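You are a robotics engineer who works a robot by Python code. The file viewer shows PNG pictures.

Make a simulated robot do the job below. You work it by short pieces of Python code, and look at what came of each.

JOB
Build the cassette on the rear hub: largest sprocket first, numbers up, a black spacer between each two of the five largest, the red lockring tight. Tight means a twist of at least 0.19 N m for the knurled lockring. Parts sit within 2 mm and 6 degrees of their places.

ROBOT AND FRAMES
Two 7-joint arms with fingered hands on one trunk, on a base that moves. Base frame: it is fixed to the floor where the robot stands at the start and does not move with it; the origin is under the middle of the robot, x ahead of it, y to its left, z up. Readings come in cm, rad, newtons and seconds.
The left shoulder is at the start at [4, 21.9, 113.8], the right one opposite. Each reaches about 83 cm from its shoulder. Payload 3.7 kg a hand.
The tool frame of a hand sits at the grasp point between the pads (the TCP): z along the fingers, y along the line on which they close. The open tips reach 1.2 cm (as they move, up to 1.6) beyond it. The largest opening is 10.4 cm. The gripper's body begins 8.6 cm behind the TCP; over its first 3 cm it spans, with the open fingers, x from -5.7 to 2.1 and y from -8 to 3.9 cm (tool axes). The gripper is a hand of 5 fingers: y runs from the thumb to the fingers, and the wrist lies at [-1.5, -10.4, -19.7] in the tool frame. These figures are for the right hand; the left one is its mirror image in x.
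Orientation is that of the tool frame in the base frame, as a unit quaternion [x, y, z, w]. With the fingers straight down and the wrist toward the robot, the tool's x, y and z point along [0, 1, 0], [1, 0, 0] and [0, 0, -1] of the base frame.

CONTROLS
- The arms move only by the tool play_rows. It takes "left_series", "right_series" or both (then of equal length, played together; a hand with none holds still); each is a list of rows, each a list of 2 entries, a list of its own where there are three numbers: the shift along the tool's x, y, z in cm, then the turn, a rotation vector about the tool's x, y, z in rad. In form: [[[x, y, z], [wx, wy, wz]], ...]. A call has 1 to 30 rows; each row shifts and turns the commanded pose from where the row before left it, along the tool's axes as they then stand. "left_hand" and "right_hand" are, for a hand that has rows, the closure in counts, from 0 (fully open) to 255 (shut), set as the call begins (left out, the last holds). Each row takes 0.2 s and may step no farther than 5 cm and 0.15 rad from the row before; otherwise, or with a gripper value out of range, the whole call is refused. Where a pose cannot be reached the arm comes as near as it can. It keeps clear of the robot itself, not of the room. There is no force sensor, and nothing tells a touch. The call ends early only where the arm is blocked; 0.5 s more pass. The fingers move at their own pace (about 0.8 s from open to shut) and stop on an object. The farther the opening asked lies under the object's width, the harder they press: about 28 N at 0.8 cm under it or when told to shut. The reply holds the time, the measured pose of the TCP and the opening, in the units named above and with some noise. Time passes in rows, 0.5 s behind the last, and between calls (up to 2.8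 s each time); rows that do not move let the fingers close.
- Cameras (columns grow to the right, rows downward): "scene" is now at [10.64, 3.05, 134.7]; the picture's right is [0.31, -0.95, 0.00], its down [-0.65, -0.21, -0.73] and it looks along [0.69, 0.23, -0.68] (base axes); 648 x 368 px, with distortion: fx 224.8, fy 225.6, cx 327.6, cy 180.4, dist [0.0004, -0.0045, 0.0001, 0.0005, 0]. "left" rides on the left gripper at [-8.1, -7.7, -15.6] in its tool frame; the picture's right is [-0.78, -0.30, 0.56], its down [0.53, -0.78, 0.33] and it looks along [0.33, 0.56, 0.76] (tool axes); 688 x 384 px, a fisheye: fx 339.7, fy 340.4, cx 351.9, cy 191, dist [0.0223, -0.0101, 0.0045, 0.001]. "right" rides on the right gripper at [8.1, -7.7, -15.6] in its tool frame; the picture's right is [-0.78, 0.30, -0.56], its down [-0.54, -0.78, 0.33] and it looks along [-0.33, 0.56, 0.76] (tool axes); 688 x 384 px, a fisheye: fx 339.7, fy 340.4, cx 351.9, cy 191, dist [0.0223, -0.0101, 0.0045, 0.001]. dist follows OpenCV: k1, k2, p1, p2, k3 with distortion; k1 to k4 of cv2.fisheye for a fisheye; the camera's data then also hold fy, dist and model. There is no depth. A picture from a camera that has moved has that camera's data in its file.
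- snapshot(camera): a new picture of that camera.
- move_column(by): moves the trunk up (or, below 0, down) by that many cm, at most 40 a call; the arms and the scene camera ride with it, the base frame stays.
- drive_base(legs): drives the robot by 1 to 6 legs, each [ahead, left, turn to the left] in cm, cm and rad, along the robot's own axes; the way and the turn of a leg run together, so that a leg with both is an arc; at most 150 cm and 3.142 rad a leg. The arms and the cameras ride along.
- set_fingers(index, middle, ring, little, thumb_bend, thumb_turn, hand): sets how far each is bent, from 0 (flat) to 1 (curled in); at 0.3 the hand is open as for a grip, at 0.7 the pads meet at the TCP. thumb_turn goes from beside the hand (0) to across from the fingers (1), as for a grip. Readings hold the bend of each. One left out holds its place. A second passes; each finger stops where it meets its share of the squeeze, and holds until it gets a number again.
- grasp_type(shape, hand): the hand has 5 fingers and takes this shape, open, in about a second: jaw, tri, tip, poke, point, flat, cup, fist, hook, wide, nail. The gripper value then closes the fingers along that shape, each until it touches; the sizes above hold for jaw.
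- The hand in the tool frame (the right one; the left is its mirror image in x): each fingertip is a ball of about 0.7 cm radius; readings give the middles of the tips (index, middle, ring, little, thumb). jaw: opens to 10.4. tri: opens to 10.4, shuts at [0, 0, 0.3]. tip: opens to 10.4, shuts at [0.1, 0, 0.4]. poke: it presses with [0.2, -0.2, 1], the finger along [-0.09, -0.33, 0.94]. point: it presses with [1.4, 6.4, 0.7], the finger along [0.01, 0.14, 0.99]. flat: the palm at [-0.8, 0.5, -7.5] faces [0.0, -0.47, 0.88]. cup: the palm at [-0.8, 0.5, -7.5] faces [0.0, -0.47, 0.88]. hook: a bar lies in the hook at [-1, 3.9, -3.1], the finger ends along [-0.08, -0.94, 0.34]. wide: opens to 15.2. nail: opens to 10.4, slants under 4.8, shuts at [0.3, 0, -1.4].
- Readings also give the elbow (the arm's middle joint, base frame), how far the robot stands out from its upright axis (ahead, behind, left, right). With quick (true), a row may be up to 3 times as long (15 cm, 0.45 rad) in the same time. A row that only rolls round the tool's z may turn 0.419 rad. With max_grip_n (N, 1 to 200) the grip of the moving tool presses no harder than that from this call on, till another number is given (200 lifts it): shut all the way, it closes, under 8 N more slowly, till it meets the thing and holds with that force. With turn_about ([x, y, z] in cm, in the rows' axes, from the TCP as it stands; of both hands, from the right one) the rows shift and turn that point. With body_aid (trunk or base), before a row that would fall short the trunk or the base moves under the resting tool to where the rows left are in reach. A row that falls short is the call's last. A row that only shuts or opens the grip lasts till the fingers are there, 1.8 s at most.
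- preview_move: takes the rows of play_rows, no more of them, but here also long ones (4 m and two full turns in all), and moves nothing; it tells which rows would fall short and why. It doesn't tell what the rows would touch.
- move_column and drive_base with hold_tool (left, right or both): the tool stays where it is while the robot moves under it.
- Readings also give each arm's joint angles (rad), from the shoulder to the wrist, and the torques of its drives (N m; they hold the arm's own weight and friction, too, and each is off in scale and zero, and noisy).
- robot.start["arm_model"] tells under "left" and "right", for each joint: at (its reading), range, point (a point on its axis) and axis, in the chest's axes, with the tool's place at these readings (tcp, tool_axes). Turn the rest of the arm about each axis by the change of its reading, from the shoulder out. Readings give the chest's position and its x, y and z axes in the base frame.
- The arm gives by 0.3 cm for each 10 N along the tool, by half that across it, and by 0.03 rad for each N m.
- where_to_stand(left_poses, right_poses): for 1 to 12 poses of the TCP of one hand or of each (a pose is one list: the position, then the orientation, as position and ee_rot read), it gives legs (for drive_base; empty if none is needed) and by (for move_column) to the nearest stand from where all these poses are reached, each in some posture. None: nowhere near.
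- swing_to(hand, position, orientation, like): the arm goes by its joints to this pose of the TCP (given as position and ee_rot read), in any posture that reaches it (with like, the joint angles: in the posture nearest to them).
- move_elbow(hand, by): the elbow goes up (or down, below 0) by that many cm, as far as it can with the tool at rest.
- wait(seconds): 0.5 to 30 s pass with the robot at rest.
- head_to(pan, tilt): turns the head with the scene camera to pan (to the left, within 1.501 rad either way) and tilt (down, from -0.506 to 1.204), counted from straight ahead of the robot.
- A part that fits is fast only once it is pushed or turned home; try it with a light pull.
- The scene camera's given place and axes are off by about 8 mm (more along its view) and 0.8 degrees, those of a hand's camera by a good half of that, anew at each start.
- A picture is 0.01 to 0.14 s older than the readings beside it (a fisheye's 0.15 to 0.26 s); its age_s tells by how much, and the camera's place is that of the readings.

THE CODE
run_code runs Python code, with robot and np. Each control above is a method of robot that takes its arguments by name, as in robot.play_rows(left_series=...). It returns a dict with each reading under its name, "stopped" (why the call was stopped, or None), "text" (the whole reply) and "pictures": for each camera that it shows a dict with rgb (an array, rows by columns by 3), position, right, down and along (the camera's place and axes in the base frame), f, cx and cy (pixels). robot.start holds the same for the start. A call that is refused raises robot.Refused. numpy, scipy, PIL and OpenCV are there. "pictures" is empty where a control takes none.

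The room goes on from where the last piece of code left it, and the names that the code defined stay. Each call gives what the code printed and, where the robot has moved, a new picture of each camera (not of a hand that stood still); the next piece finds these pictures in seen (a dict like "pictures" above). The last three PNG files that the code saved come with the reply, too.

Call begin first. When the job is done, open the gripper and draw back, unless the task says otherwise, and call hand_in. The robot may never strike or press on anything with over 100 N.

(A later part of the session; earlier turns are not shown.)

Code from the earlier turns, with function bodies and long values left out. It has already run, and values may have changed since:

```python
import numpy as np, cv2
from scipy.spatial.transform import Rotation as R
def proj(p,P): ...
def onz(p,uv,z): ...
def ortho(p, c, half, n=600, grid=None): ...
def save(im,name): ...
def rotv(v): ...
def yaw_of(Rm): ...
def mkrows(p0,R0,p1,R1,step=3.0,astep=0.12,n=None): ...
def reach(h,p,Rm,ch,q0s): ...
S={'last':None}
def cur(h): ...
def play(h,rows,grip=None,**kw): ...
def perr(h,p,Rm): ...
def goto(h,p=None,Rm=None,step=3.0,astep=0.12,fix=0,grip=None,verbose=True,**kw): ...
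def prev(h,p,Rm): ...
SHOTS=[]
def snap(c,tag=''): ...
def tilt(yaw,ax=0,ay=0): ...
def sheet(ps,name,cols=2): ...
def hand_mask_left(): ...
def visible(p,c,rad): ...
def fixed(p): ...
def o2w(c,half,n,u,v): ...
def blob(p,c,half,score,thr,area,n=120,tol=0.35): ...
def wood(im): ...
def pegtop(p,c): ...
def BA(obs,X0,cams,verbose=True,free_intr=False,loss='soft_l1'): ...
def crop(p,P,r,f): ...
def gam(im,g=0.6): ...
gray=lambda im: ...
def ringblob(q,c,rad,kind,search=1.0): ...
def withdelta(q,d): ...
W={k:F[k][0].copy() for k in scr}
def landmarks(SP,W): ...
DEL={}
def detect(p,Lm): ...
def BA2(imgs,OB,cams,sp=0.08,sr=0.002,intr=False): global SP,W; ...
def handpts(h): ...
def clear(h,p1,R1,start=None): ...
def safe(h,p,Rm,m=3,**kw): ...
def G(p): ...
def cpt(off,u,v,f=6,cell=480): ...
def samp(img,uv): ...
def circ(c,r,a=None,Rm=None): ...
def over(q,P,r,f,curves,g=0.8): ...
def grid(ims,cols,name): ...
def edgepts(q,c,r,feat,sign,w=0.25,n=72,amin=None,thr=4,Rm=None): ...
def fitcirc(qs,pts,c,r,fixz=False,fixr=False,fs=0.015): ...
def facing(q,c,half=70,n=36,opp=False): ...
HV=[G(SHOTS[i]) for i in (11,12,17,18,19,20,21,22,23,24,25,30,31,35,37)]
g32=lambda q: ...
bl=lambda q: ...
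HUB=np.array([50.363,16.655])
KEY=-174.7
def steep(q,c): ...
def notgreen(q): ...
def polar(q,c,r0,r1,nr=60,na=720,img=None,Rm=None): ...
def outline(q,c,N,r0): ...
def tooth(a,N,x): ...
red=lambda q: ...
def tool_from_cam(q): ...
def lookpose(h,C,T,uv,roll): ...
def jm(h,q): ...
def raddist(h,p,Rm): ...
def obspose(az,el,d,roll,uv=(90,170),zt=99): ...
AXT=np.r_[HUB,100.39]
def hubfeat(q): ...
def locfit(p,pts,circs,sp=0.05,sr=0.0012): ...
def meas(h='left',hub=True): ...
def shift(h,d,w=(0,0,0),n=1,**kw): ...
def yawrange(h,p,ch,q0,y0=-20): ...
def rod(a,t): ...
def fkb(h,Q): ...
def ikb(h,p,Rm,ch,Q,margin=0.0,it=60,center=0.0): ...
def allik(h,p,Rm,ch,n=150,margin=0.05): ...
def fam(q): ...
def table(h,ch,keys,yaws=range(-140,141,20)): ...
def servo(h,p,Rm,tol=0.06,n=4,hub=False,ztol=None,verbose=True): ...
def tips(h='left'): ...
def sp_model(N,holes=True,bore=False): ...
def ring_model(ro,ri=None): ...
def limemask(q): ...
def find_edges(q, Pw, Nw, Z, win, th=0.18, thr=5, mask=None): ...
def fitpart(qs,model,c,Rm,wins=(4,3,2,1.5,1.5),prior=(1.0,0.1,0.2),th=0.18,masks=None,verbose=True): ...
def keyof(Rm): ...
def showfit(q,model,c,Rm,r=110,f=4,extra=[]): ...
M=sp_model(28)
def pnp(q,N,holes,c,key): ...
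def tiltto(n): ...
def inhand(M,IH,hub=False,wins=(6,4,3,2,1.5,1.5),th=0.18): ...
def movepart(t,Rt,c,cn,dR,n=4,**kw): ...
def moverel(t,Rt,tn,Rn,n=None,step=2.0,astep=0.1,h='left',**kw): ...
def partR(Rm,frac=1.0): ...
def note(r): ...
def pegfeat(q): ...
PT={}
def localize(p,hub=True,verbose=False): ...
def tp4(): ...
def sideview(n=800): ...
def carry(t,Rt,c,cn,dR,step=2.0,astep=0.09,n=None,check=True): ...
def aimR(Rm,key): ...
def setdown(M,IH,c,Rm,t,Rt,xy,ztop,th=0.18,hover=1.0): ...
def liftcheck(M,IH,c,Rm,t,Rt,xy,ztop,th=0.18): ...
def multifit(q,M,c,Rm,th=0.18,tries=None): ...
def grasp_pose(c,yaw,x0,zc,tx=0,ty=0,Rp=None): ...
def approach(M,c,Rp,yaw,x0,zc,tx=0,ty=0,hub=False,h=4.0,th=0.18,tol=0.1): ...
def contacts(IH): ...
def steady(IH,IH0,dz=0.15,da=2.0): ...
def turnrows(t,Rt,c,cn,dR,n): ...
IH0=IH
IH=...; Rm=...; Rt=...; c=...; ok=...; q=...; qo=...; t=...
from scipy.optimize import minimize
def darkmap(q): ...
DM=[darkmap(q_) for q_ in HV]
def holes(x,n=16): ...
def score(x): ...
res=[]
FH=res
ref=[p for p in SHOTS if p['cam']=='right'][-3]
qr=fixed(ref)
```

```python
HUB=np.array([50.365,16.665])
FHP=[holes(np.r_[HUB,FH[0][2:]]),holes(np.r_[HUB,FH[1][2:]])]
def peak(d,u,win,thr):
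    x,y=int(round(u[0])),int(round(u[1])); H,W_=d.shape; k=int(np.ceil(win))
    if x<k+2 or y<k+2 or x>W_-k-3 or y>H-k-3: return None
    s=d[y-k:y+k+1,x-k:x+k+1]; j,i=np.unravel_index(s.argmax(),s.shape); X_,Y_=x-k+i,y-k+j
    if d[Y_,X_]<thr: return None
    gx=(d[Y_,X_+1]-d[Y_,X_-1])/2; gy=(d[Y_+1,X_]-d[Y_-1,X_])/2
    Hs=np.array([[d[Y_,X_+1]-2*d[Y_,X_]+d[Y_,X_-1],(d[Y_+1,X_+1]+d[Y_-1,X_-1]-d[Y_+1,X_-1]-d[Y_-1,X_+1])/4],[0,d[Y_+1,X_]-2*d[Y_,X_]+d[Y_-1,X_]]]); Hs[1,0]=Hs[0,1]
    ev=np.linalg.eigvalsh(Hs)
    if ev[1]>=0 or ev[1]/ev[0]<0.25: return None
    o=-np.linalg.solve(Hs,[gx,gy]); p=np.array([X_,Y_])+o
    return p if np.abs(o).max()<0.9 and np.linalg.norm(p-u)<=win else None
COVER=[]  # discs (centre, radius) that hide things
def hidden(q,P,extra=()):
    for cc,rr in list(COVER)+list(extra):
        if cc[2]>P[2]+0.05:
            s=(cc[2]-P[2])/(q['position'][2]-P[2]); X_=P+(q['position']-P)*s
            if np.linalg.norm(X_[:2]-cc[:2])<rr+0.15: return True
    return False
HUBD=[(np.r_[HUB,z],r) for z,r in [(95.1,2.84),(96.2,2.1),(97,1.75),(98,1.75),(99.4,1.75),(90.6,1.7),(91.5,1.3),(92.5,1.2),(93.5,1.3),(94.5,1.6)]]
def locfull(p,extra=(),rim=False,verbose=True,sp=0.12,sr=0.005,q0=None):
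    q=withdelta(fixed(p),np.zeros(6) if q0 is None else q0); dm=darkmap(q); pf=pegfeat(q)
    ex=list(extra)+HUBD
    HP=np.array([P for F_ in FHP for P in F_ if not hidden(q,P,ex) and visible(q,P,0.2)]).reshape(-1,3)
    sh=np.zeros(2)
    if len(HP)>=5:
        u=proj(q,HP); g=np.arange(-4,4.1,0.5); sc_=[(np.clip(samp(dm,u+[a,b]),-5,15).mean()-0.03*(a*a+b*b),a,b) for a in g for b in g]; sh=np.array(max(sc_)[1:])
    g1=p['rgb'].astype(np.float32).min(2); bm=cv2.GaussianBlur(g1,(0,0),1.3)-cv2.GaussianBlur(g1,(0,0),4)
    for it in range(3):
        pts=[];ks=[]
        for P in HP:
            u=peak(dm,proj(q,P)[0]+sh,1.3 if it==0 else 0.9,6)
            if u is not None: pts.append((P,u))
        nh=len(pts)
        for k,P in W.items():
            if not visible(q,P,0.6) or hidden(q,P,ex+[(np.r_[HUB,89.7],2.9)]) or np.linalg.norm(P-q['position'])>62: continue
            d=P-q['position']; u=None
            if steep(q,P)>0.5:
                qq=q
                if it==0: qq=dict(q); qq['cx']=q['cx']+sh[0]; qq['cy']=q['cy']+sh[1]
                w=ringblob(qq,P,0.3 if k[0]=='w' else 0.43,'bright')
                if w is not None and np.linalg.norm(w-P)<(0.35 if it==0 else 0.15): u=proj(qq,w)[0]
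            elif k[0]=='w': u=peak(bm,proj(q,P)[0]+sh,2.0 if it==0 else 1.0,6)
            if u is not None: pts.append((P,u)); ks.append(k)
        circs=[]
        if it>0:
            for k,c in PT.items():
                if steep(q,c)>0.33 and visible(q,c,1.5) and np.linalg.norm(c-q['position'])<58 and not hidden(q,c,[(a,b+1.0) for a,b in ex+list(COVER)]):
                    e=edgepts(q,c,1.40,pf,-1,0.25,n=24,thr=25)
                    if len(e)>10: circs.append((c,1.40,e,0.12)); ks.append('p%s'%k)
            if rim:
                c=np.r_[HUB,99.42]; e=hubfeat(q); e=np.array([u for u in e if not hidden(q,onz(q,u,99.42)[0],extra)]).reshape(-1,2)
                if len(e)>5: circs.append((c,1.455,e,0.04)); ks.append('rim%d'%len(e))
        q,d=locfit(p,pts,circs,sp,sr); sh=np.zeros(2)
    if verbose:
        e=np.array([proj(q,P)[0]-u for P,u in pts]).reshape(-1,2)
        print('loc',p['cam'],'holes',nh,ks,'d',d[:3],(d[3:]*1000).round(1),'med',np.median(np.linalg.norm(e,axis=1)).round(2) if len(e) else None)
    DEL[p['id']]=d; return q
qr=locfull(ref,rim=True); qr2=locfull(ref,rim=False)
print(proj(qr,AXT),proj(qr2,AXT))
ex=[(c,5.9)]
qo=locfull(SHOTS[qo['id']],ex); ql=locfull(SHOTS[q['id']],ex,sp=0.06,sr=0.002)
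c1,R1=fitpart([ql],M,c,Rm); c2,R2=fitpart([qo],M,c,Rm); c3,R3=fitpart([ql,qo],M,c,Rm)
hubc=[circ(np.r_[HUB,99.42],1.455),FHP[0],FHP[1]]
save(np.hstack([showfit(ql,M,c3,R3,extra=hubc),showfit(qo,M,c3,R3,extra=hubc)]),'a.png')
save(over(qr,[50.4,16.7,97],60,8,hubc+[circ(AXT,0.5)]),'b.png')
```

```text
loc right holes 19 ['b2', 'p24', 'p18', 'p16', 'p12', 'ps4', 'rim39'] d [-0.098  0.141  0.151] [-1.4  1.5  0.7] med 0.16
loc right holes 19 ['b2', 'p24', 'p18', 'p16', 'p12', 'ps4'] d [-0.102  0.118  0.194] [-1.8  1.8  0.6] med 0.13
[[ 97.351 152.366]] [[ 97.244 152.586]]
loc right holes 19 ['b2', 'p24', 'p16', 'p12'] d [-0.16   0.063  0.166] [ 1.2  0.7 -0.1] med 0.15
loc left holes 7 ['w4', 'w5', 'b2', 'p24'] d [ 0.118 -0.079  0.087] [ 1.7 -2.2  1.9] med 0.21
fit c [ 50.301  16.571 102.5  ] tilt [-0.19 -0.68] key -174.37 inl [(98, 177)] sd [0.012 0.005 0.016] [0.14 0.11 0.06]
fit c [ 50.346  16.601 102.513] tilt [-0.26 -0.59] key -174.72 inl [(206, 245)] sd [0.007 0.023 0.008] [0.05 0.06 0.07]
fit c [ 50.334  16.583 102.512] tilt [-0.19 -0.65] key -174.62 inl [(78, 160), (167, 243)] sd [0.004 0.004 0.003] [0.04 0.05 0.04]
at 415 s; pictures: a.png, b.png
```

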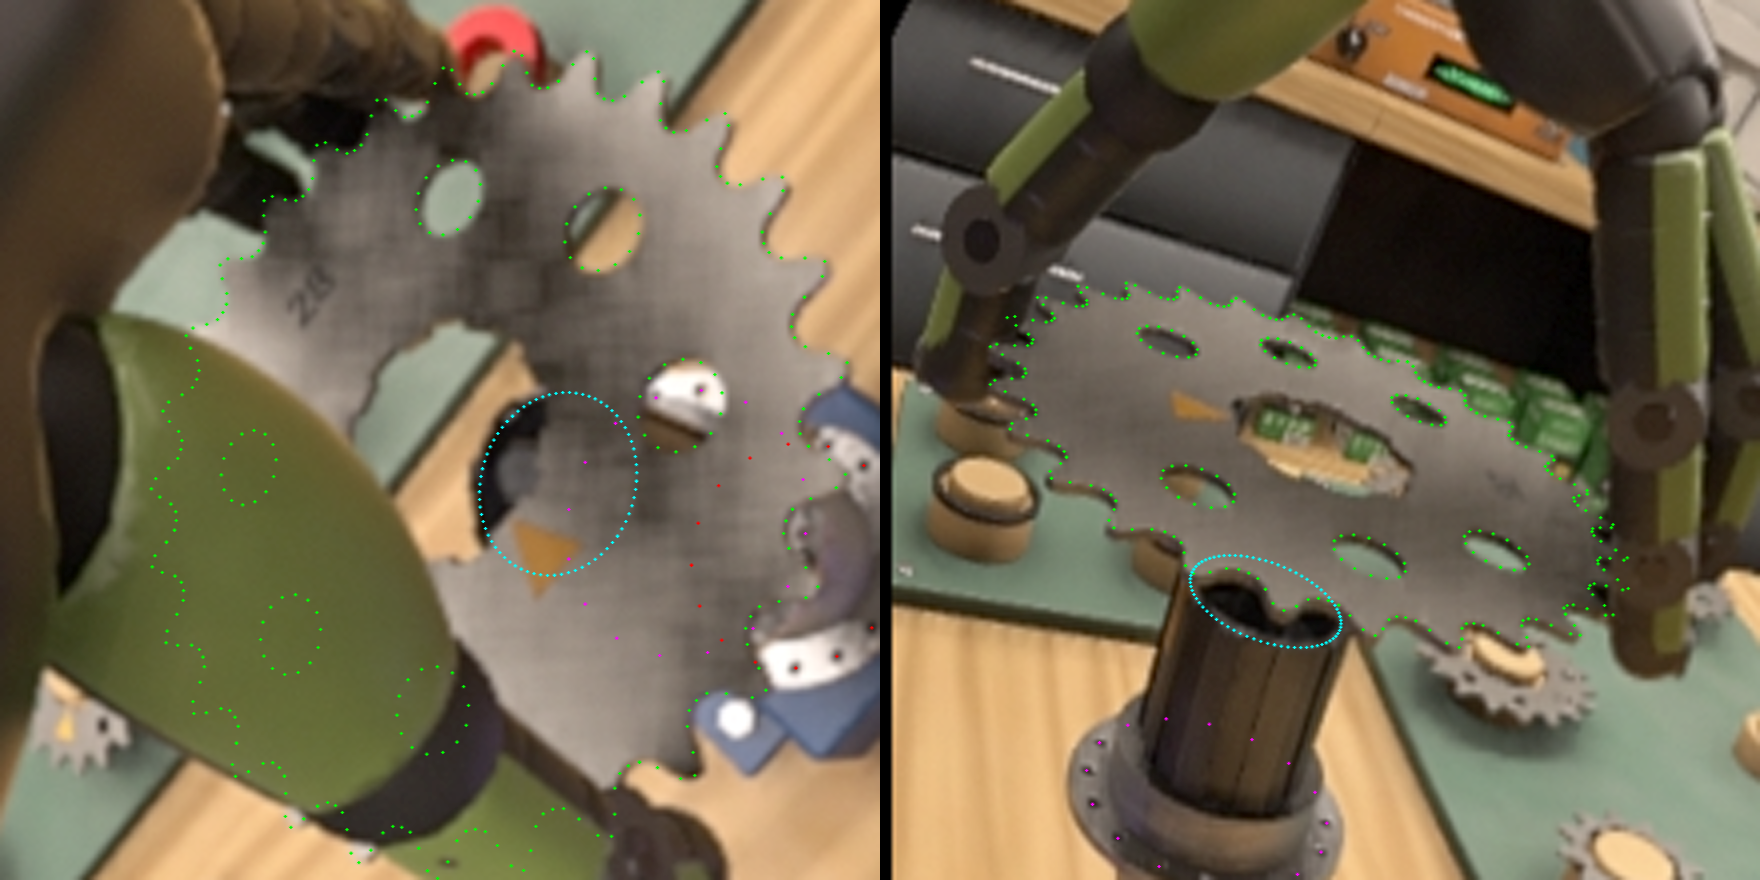

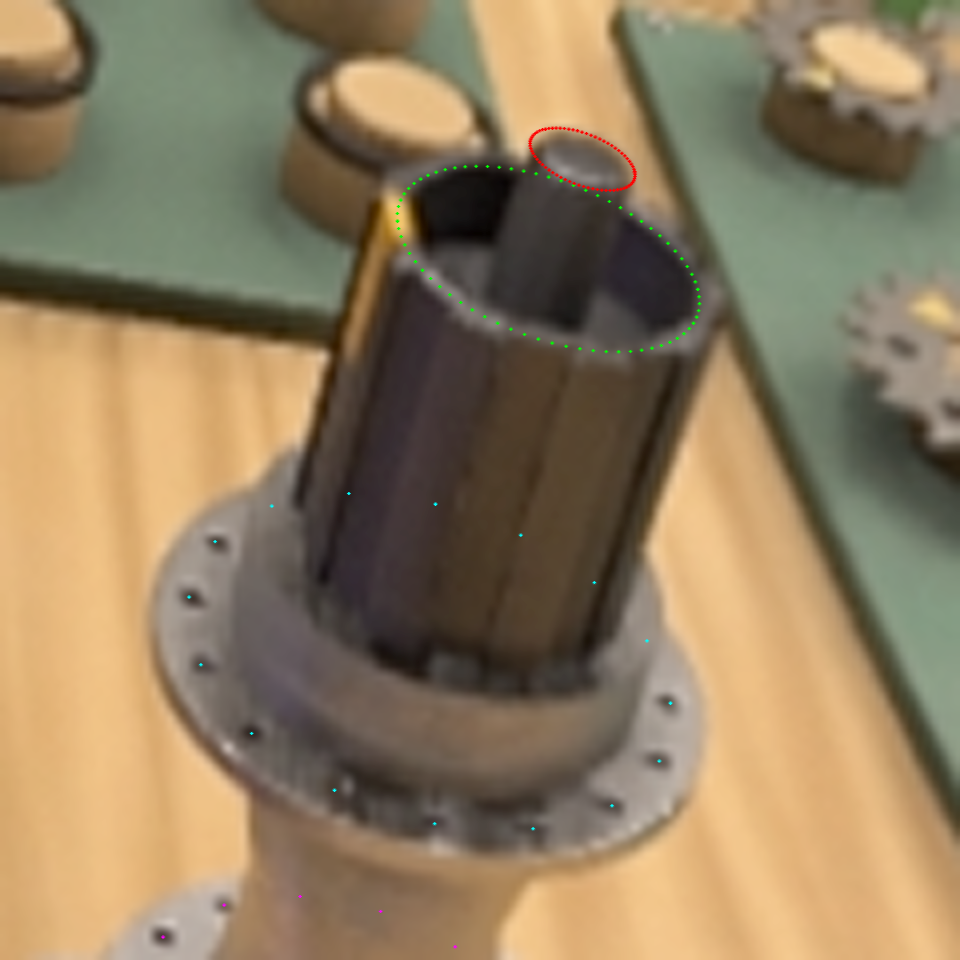

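```python
def see(M,IH,rad,th=0.18,verbose=True,useleft=True,wins=(4,3,2,1.5,1.5)):
    pl=snap('left'); pr=snap('right')
    t,Rt=tool_from_cam(fixed(pl)); c=t+Rt@IH[0]; Rm=Rt@IH[1]; ex=[(c,rad)]
    qo=locfull(pr,ex,verbose=False); ql=locfull(pl,ex,sp=0.06,sr=0.002,verbose=False)
    t,Rt=tool_from_cam(ql); c=t+Rt@IH[0]; Rm=Rt@IH[1]
    c1,R1=fitpart([ql],M,c,Rm,th=th,verbose=False,wins=(6,)+wins)
    c2,R2=fitpart([qo],M,c1,R1,th=th,verbose=False,wins=wins)
    c,Rm=fitpart([ql,qo],M,(c1+c2)/2,R2,th=th,verbose=False,wins=(2,1.5))
    IH=(Rt.T@(c1-t),Rt.T@R1)
    if verbose: print('off',(c[:2]-HUB).round(3),'z %.2f'%c[2],'tilt',np.degrees(Rm[:2,2]).round(1),'dkey %.1f'%((keyof(Rm)-KEY+180)%360-180),'| L-R',(c1-c2).round(2),'| in hand',IH[0].round(2),np.degrees(IH[1][:2,2]).round(1))
    S['ql'],S['qo']=ql,qo
    return IH,c,Rm,t+(c-c1),Rt
def look(M,c,Rm,name='a.png',r=90,f=5):
    hubc=[circ(np.r_[HUB,99.42],1.455)]
    save(np.hstack([showfit(S['ql'],M,c,Rm,r,f,extra=hubc),showfit(S['qo'],M,c,Rm,r,f,extra=hubc)]),name)
def align(M,IH,c,Rm,t,Rt,z,rad,tol=0.035,n=8,th=0.18,key=True,ztol=0.12):
    for i in range(n):
        dR=aimR(Rm,KEY) if key else partR(Rm); w=np.degrees(R.from_matrix(dR).as_rotvec())
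        if np.linalg.norm(c[:2]-HUB)<tol and abs(c[2]-z)<ztol and abs(w[2])<0.6 and np.linalg.norm(w[:2])<1.0: print('aligned'); break
        if abs(w[2])<0.35 and np.linalg.norm(w[:2])<0.6: dR=np.eye(3)
        carry(t,Rt,c,np.r_[HUB,z],dR,step=0.6,astep=0.04); IH,c,Rm,t,Rt=see(M,IH,rad,th)
    return IH,c,Rm,t,Rt
IH,c,Rm,t,Rt=see(M,IH,5.9)
carry(t,Rt,c,np.r_[HUB,100.9],aimR(Rm,KEY),step=0.6); IH,c,Rm,t,Rt=see(M,IH,5.9)
IH,c,Rm,t,Rt=align(M,IH,c,Rm,t,Rt,99.95,5.9)
look(M,c,Rm)
```

```text
off [-0.032 -0.084] z 102.51 tilt [-0.2 -0.7] dkey 0.1 | L-R [-0.03 -0.01 -0.02] | in hand [ 0.61  0.03 -0.74] [0.8 2.2]
off [-0.118  0.094] z 101.26 tilt [-0.2 -0.3] dkey 0.1 | L-R [ 0.04  0.04 -0.19] | in hand [ 0.65  0.06 -0.66] [1.2 1.5]
off [-0.017  0.009] z 99.60 tilt [ 0.2 -0.2] dkey 0.0 | L-R [-0.05 -0.02  0.01] | in hand [ 0.63  0.04 -0.73] [1.  2.1]
off [0.049 0.031] z 99.69 tilt [0.1 0. ] dkey 0.1 | L-R [-0.01  0.01  0.06] | in hand [ 0.63  0.06 -0.68] [1.2 1.8]
off [-0.031  0.032] z 100.14 tilt [ 0.3 -0.1] dkey 0.0 | L-R [-0.08 -0.05  0.08] | in hand [ 0.61  0.04 -0.73] [0.9 2.2]
off [-0.025 -0.09 ] z 100.10 tilt [ 0.3 -0.1] dkey 0.1 | L-R [-0.02 -0.01  0.02] | in hand [ 0.63  0.04 -0.72] [1.  2.2]
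off [0.043 0.027] z 100.00 tilt [ 0.4 -0.3] dkey -0.1 | L-R [-0.01  0.06 -0.16] | in hand [ 0.61  0.04 -0.74] [0.9 2.2]
off [ 0.021 -0.034] z 99.88 tilt [ 0.3 -0.3] dkey 0.0 | L-R [-0.01 -0.01 -0.1 ] | in hand [ 0.64  0.05 -0.68] [1.2 1.8]
off [-0.061  0.096] z 99.81 tilt [ 0.2 -0.2] dkey -0.0 | L-R [-0.05  0.06  0.04] | in hand [ 0.63  0.05 -0.71] [1.1 2.1]
off [-0.013  0.024] z 99.97 tilt [0.2 0. ] dkey 0.0 | L-R [-0.03 -0.04  0.02] | in hand [ 0.64  0.06 -0.65] [1.3 1.6]
at 422 s; pictures: scene, left, a.png
```

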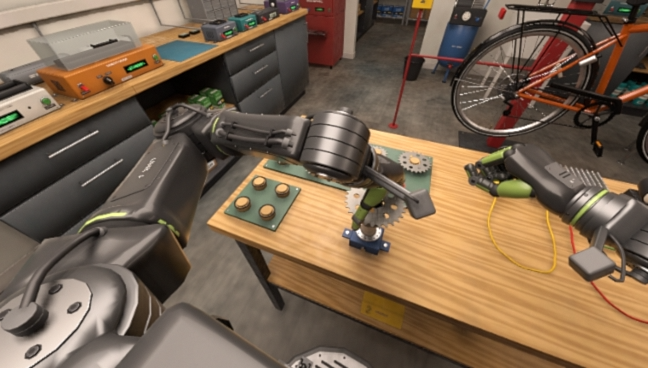

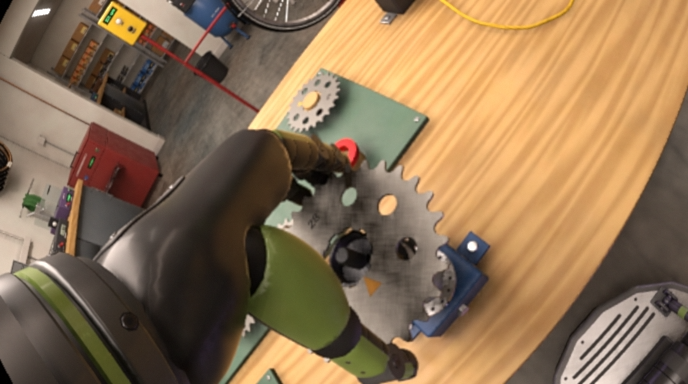

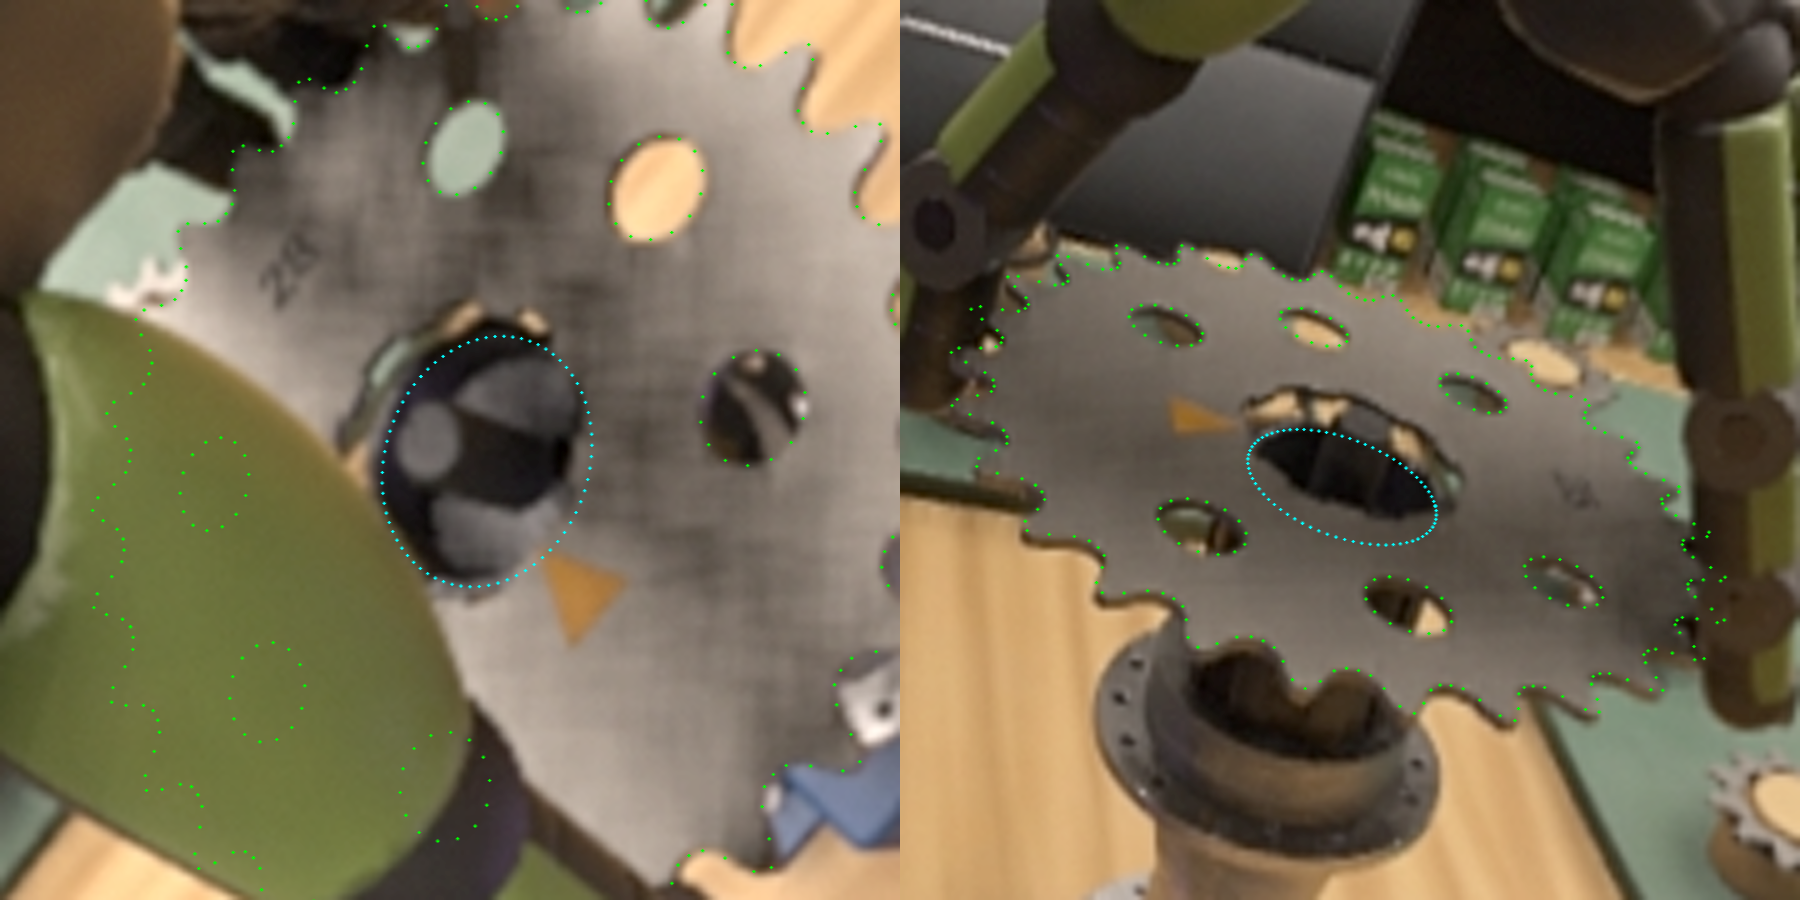

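```python
IH0=IH
for i in range(6):
    carry(t,Rt,c,np.r_[HUB,c[2]-0.25],np.eye(3),n=1); IH,c,Rm,t,Rt=see(M,IH,5.9)
    if c[2]<99.2 or IH[0][2]<IH0[0][2]-0.25 or np.linalg.norm(Rm[:2,2])>0.05: break
contacts(IH); look(M,c,Rm)
```

```text
off [0.001 0.034] z 99.97 tilt [ 0.4 -0.5] dkey -0.1 | L-R [-0.01  0.04 -0.15] | in hand [ 0.65  0.06 -0.67] [1.3 1.9]
off [-0.104 -0.1  ] z 99.74 tilt [ 0.1 -0.3] dkey 0.0 | L-R [-0.05 -0.04 -0.05] | in hand [ 0.64  0.05 -0.72] [0.9 2.1]
off [-0.029 -0.129] z 99.63 tilt [-0.7 -3.5] dkey -0.0 | L-R [ 0.06  0.06 -0.13] | in hand [ 0.62  0.08 -0.86] [-3.9  2.3]
  r [6.69 6.14 6.31 6.35] depth [0.38 0.64 0.68 0.89] bend [0.26, 0.28, 0.3, 0.3, 0.19, 0.97]
at 423 s; pictures: scene, left, a.png
```

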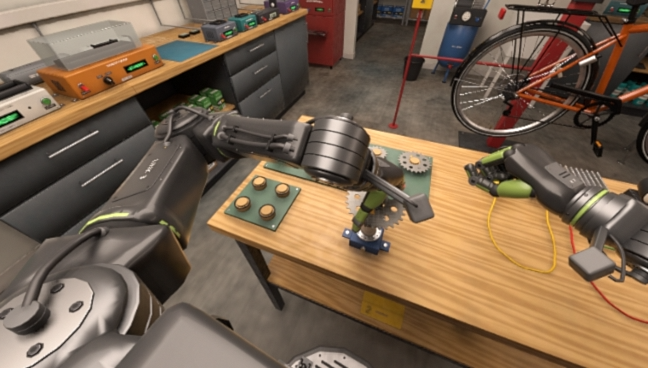

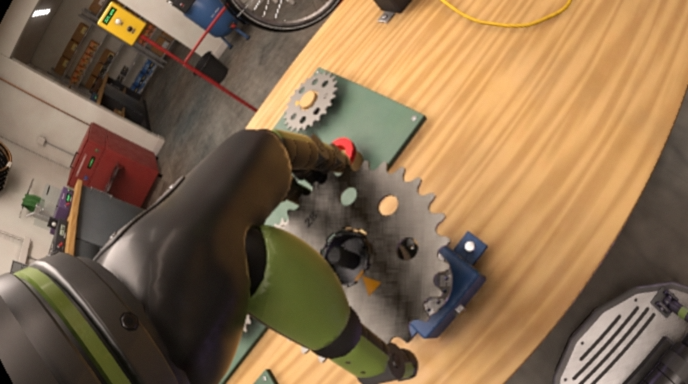

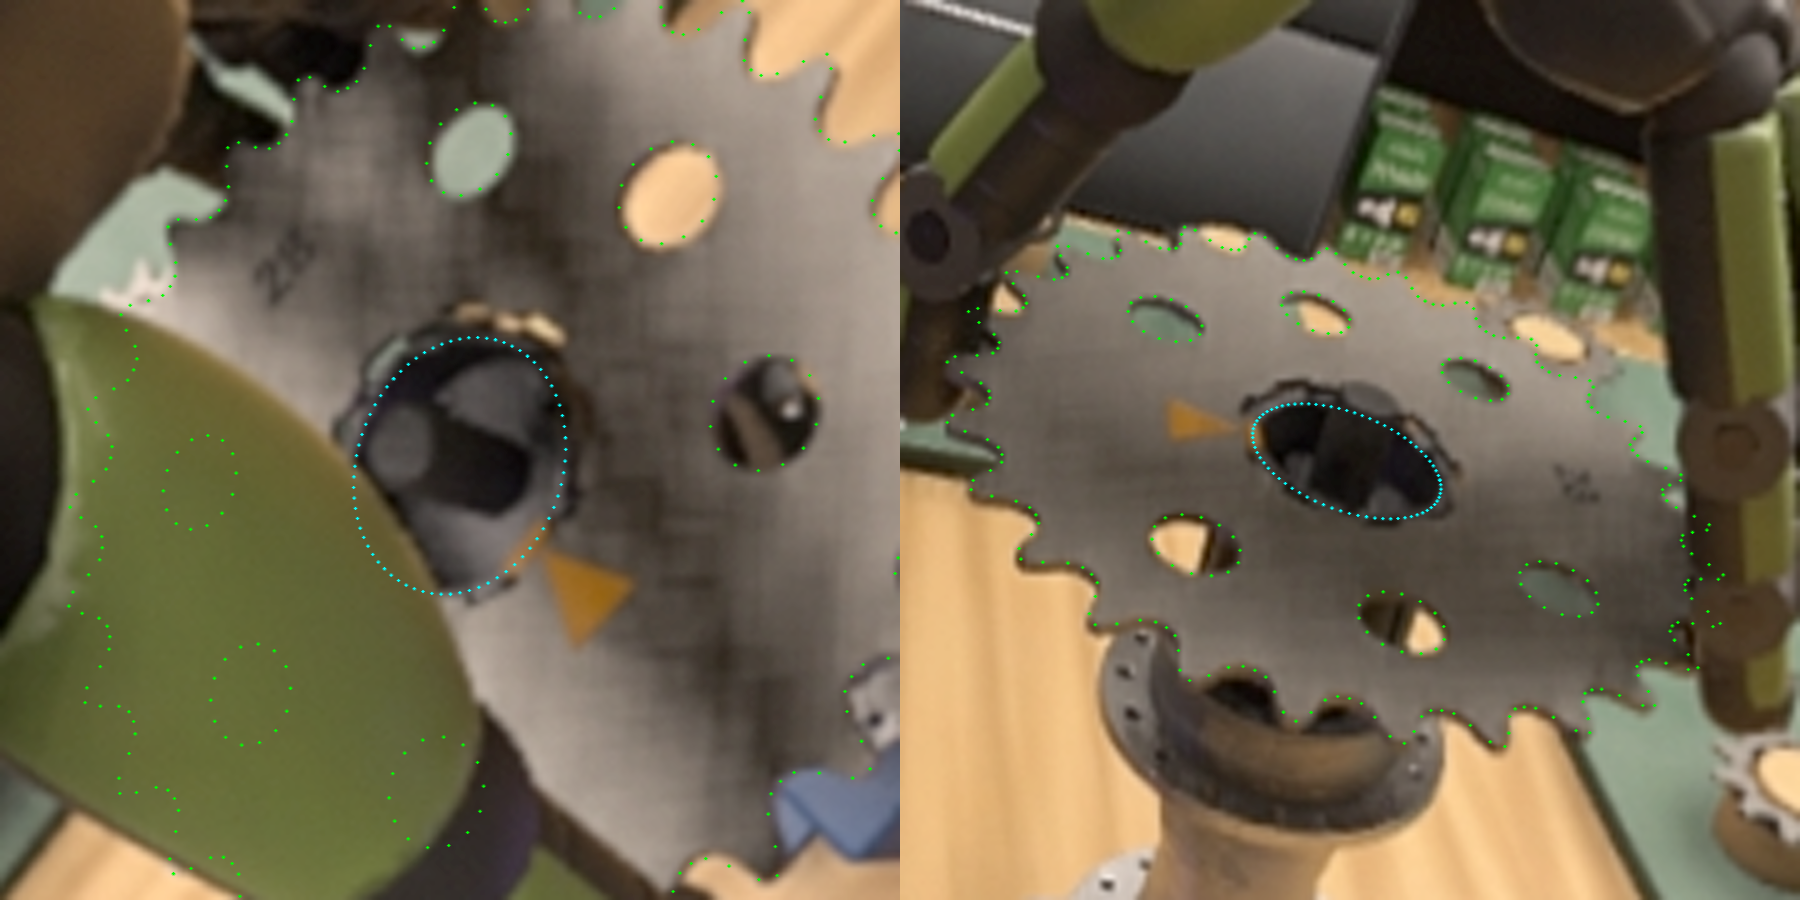

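```python
for i in range(5):
    e=np.r_[HUB-c[:2],0]; shift('left',e*1.1); IH,c,Rm,t,Rt=see(M,IH,5.9)
    if c[2]<99.5 or np.linalg.norm(c[:2]-HUB)<0.04: break
contacts(IH); look(M,c,Rm)
```

```text
off [-0.004 -0.062] z 99.58 tilt [-0.5 -4. ] dkey 0.1 | L-R [-0.02  0.04 -0.03] | in hand [ 0.59  0.07 -0.93] [-2.9  2.7]
off [ 0.005 -0.04 ] z 99.58 tilt [ 0.2 -2.9] dkey 0.5 | L-R [-0.08  0.09 -0.05] | in hand [ 0.51  0.07 -0.96] [-1.4  3. ]
off [ 0.003 -0.058] z 99.58 tilt [ 1.1 -2.5] dkey 1.2 | L-R [-0.09 -0.03 -0.05] | in hand [ 0.44  0.08 -0.98] [-0.8  3.4]
off [-0.01 -0.03] z 99.58 tilt [ 0.9 -2.3] dkey 1.1 | L-R [-0.04 -0.06 -0.06] | in hand [ 0.47  0.1  -0.94] [-0.7  2.9]
  r [6.65 6.15 6.37 6.32] depth [0.47 0.63 0.58 1.02] bend [0.25, 0.29, 0.3, 0.3, 0.19, 0.96]
at 425 s; pictures: scene, a.png
```

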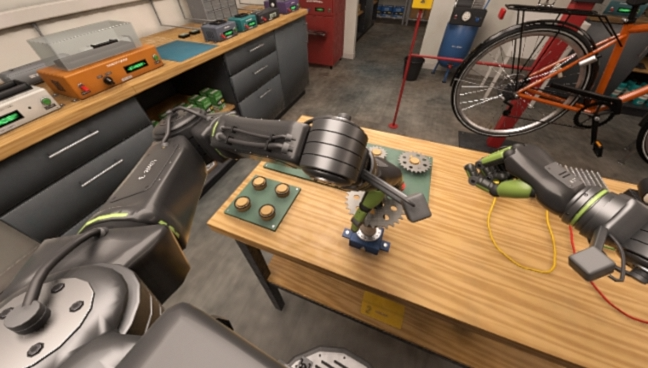

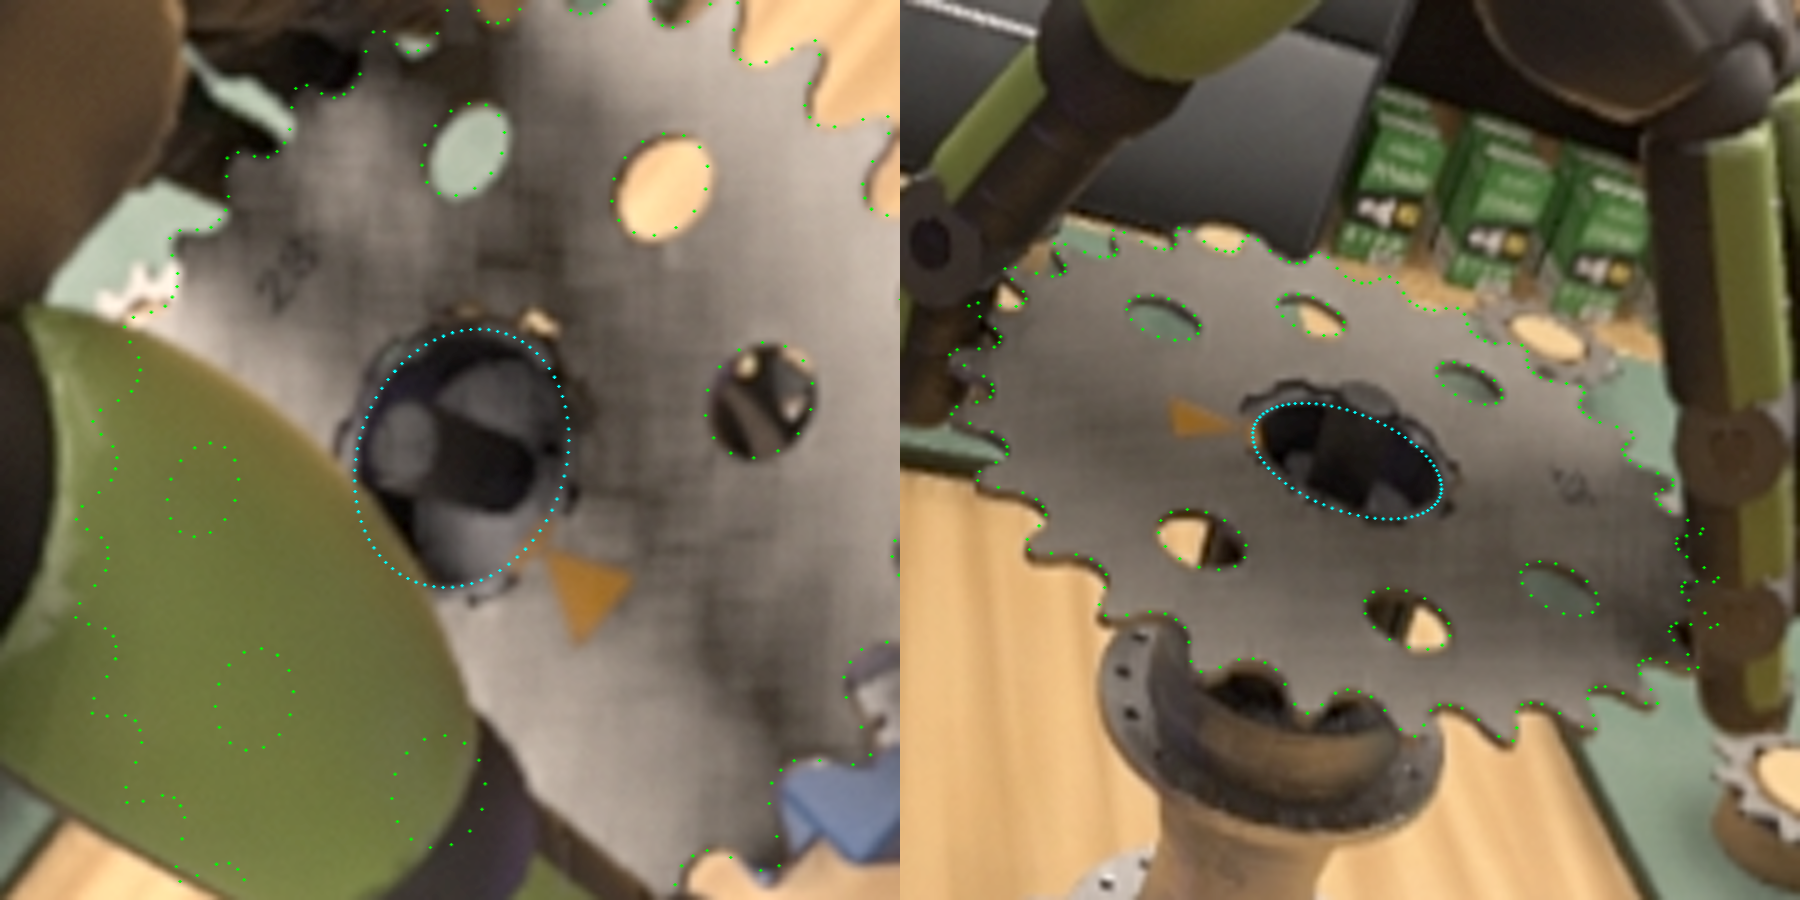

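```python
def avgsnap(cam,n=4):
    ps=[snap(cam) for _ in range(n)]; q=dict(ps[-1]); q['rgb']=np.mean([p['rgb'] for p in ps],0).round().astype(np.uint8); return q
pl=avgsnap('left'); pr=avgsnap('right')
ql=dict(S['ql']); ql['rgb']=pl['rgb']; qo=dict(S['qo']); qo['rgb']=pr['rgb']
a=gam(ortho(ql,np.r_[HUB,99.5],3,850),0.55); b=gam(ortho(qo,np.r_[HUB,99.5],3,850),0.55)
save(np.hstack([a,b]),'a.png')
```

```text
at 425 s; pictures: a.png
```

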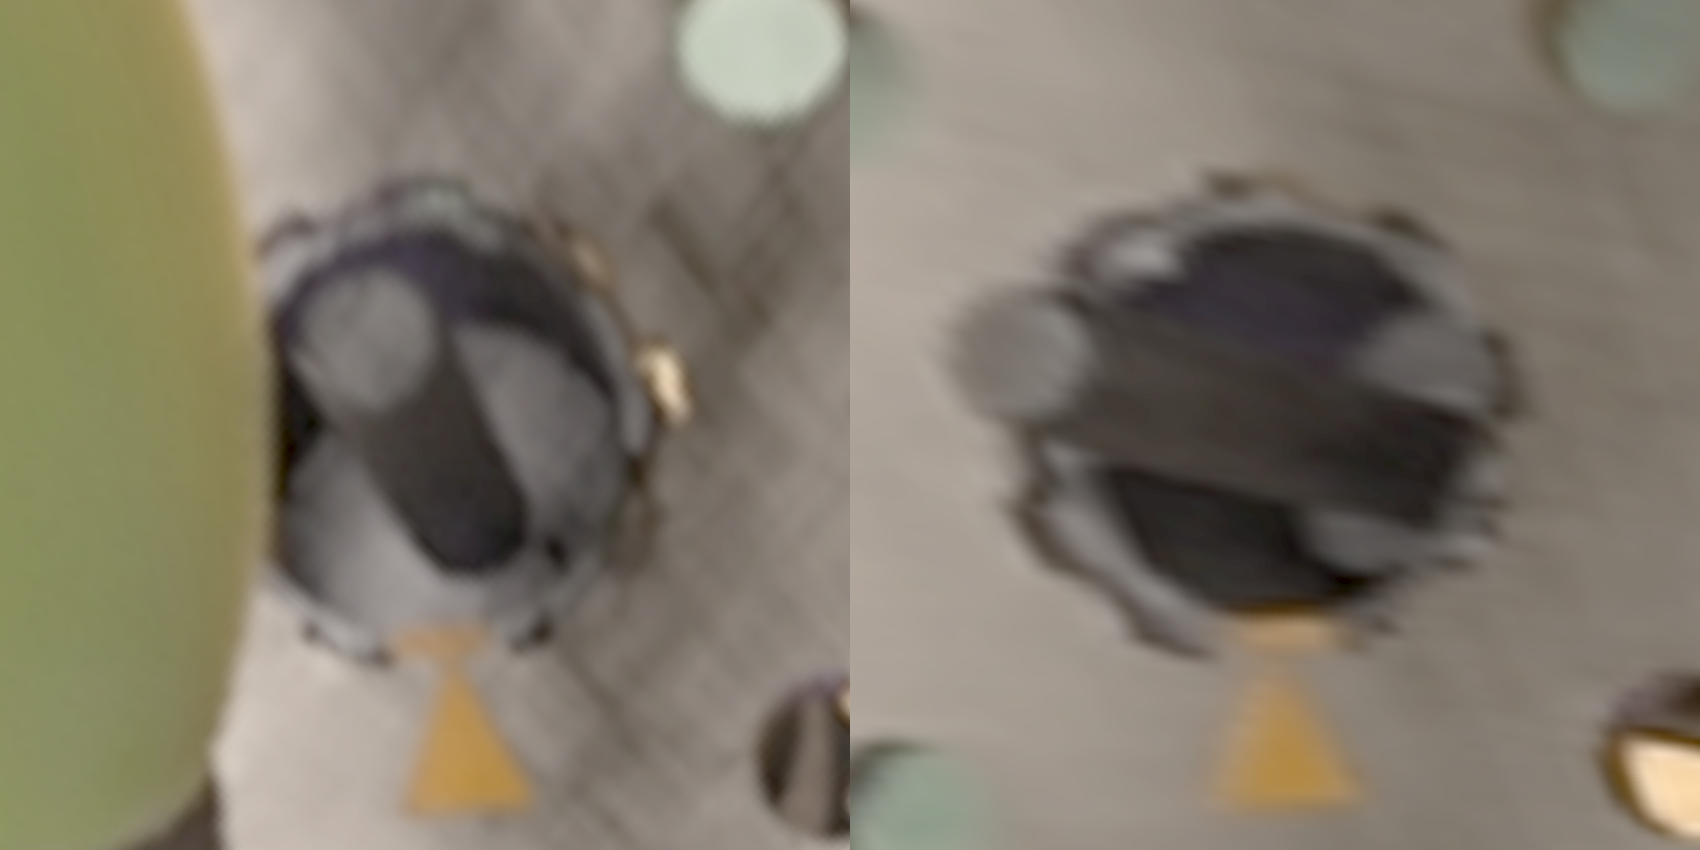

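```python
def wiggle(t,Rt,c,rad=0.15,tw=1.5,dz=0.0,n=8,cyc=1,tl=0.0):
    rows=[]; p0,R0=t,Rt; N=n*cyc
    for i in range(1,N+2):
        a=2*np.pi*i/n; k=1 if i<=N else 0
        D=rotv(k*np.radians([tl*np.sin(a),-tl*np.cos(a),tw*np.sin(2*a+0.8)])); p1=c+[k*rad*np.cos(a),k*rad*np.sin(a),dz*min(i/N,1)]+D@(t-c); R1=D@Rt
        rows+=mkrows(p0,R0,p1,R1,n=1); p0,R0=p1,R1
    return play('left',rows)
shift('left',(0,-0.05,0.1)); IH,c,Rm,t,Rt=see(M,IH,5.9)
wiggle(t,Rt,c,0.15,1.5); IH,c,Rm,t,Rt=see(M,IH,5.9)
contacts(IH); look(M,c,Rm)
```

```text
off [ 0.008 -0.028] z 99.59 tilt [ 1.1 -2.1] dkey 1.3 | L-R [-0.04 -0.04  0.03] | in hand [ 0.42  0.09 -1.03] [-0.7  3.7]
off [ 0.046 -0.014] z 99.49 tilt [ 0. -8.] dkey 0.2 | L-R [ 0.05  0.04 -0.18] | in hand [ 0.35  0.07 -0.68] [-3.8  1.3]
  r [6.5  6.15 6.3  6.48] depth [0.36 0.59 0.65 0.65] bend [0.25, 0.29, 0.3, 0.3, 0.17, 0.97]
at 427 s; pictures: scene, a.png
```

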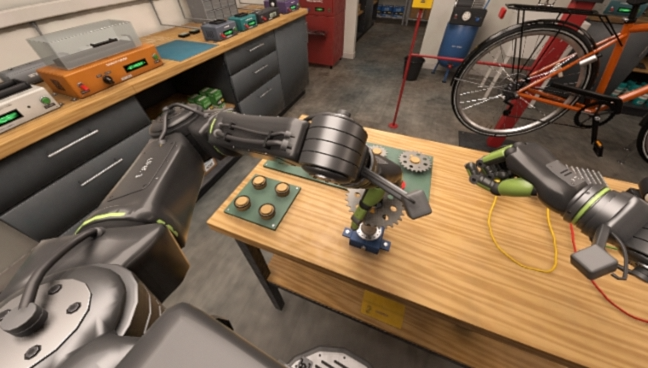

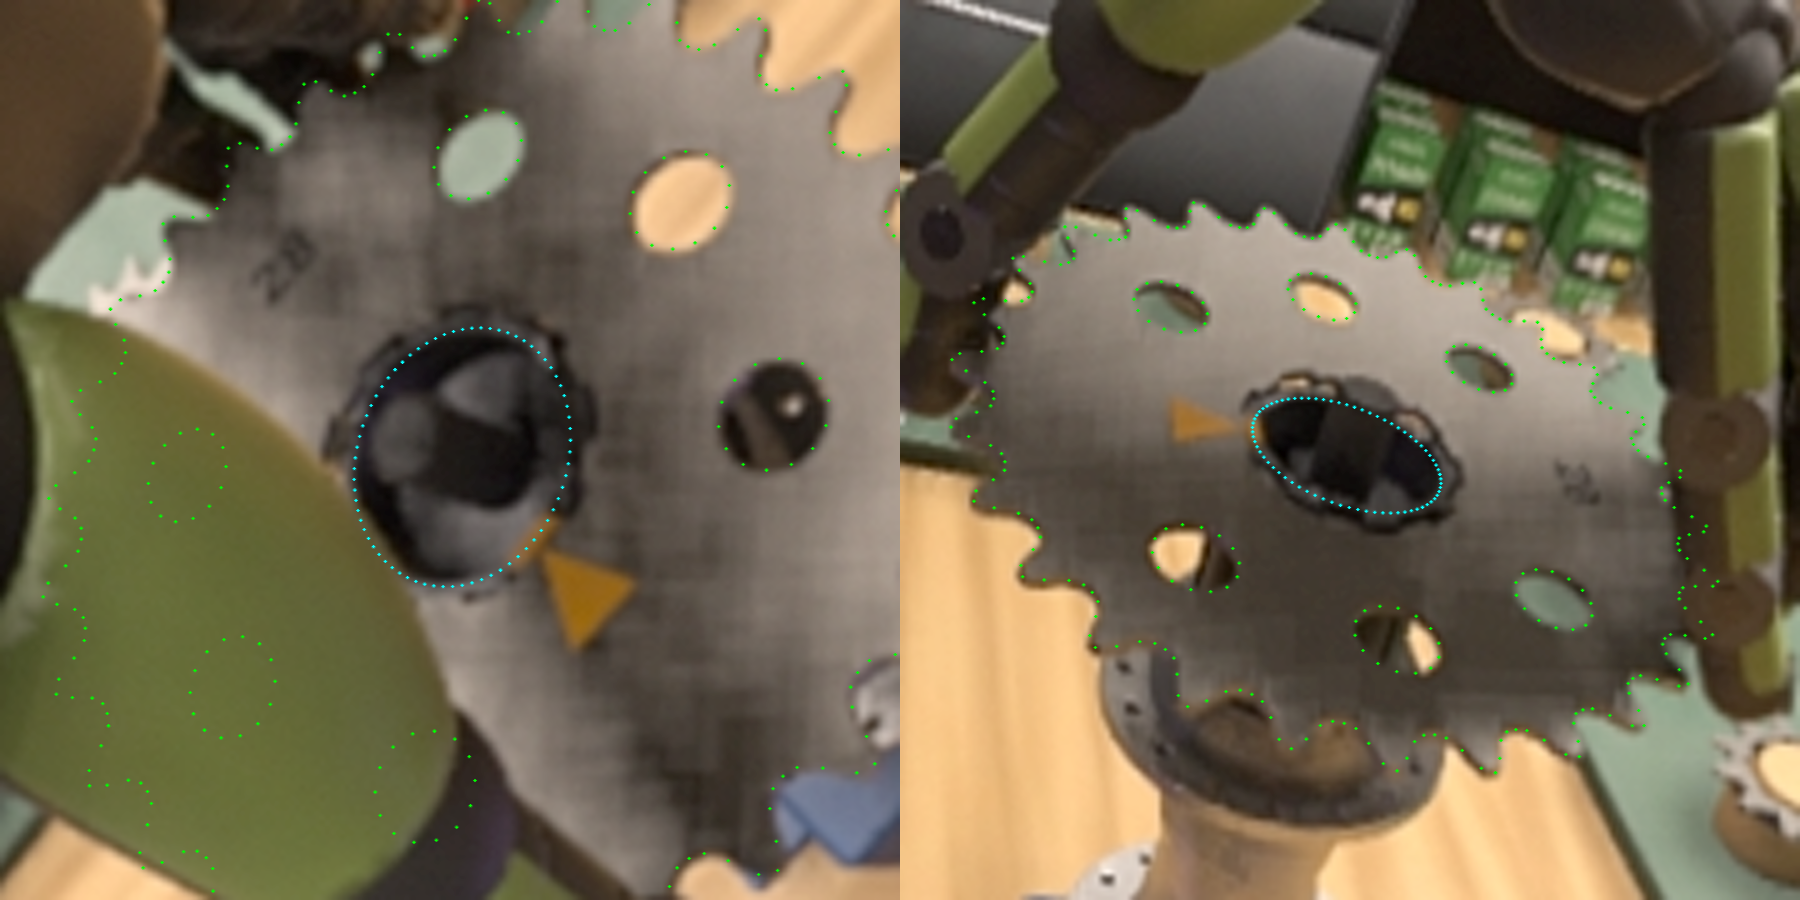

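```python
carry(t,Rt,c,c+[0,0,-0.25],partR(Rm,0.7),n=3); IH,c,Rm,t,Rt=see(M,IH,5.9)
contacts(IH)
if c[2]<99.42:
    carry(t,Rt,c,c+[0,0,-0.3],partR(Rm,0.7),n=2); IH,c,Rm,t,Rt=see(M,IH,5.9); contacts(IH)
look(M,c,Rm)
```

```text
off [0.042 0.145] z 99.17 tilt [-0.6 -7.6] dkey -0.6 | L-R [-0.15  0.16 -0.15] | in hand [ 0.34  0.02 -0.86] [-9.6  5. ]
  r [6.58 6.25 6.38 6.36] depth [-0.    0.43  0.67  1.18] bend [0.25, 0.29, 0.3, 0.3, 0.17, 0.97]
off [0.068 0.167] z 98.94 tilt [-1.8 -5.4] dkey -0.6 | L-R [-0.08  0.19 -0.09] | in hand [ 0.36  0.03 -0.86] [-13.6   5.2]
  r [6.49 6.23 6.34 6.38] depth [-0.14  0.44  0.8   1.14] bend [0.26, 0.29, 0.3, 0.3, 0.17, 0.97]
at 429 s; pictures: scene, left, a.png
```

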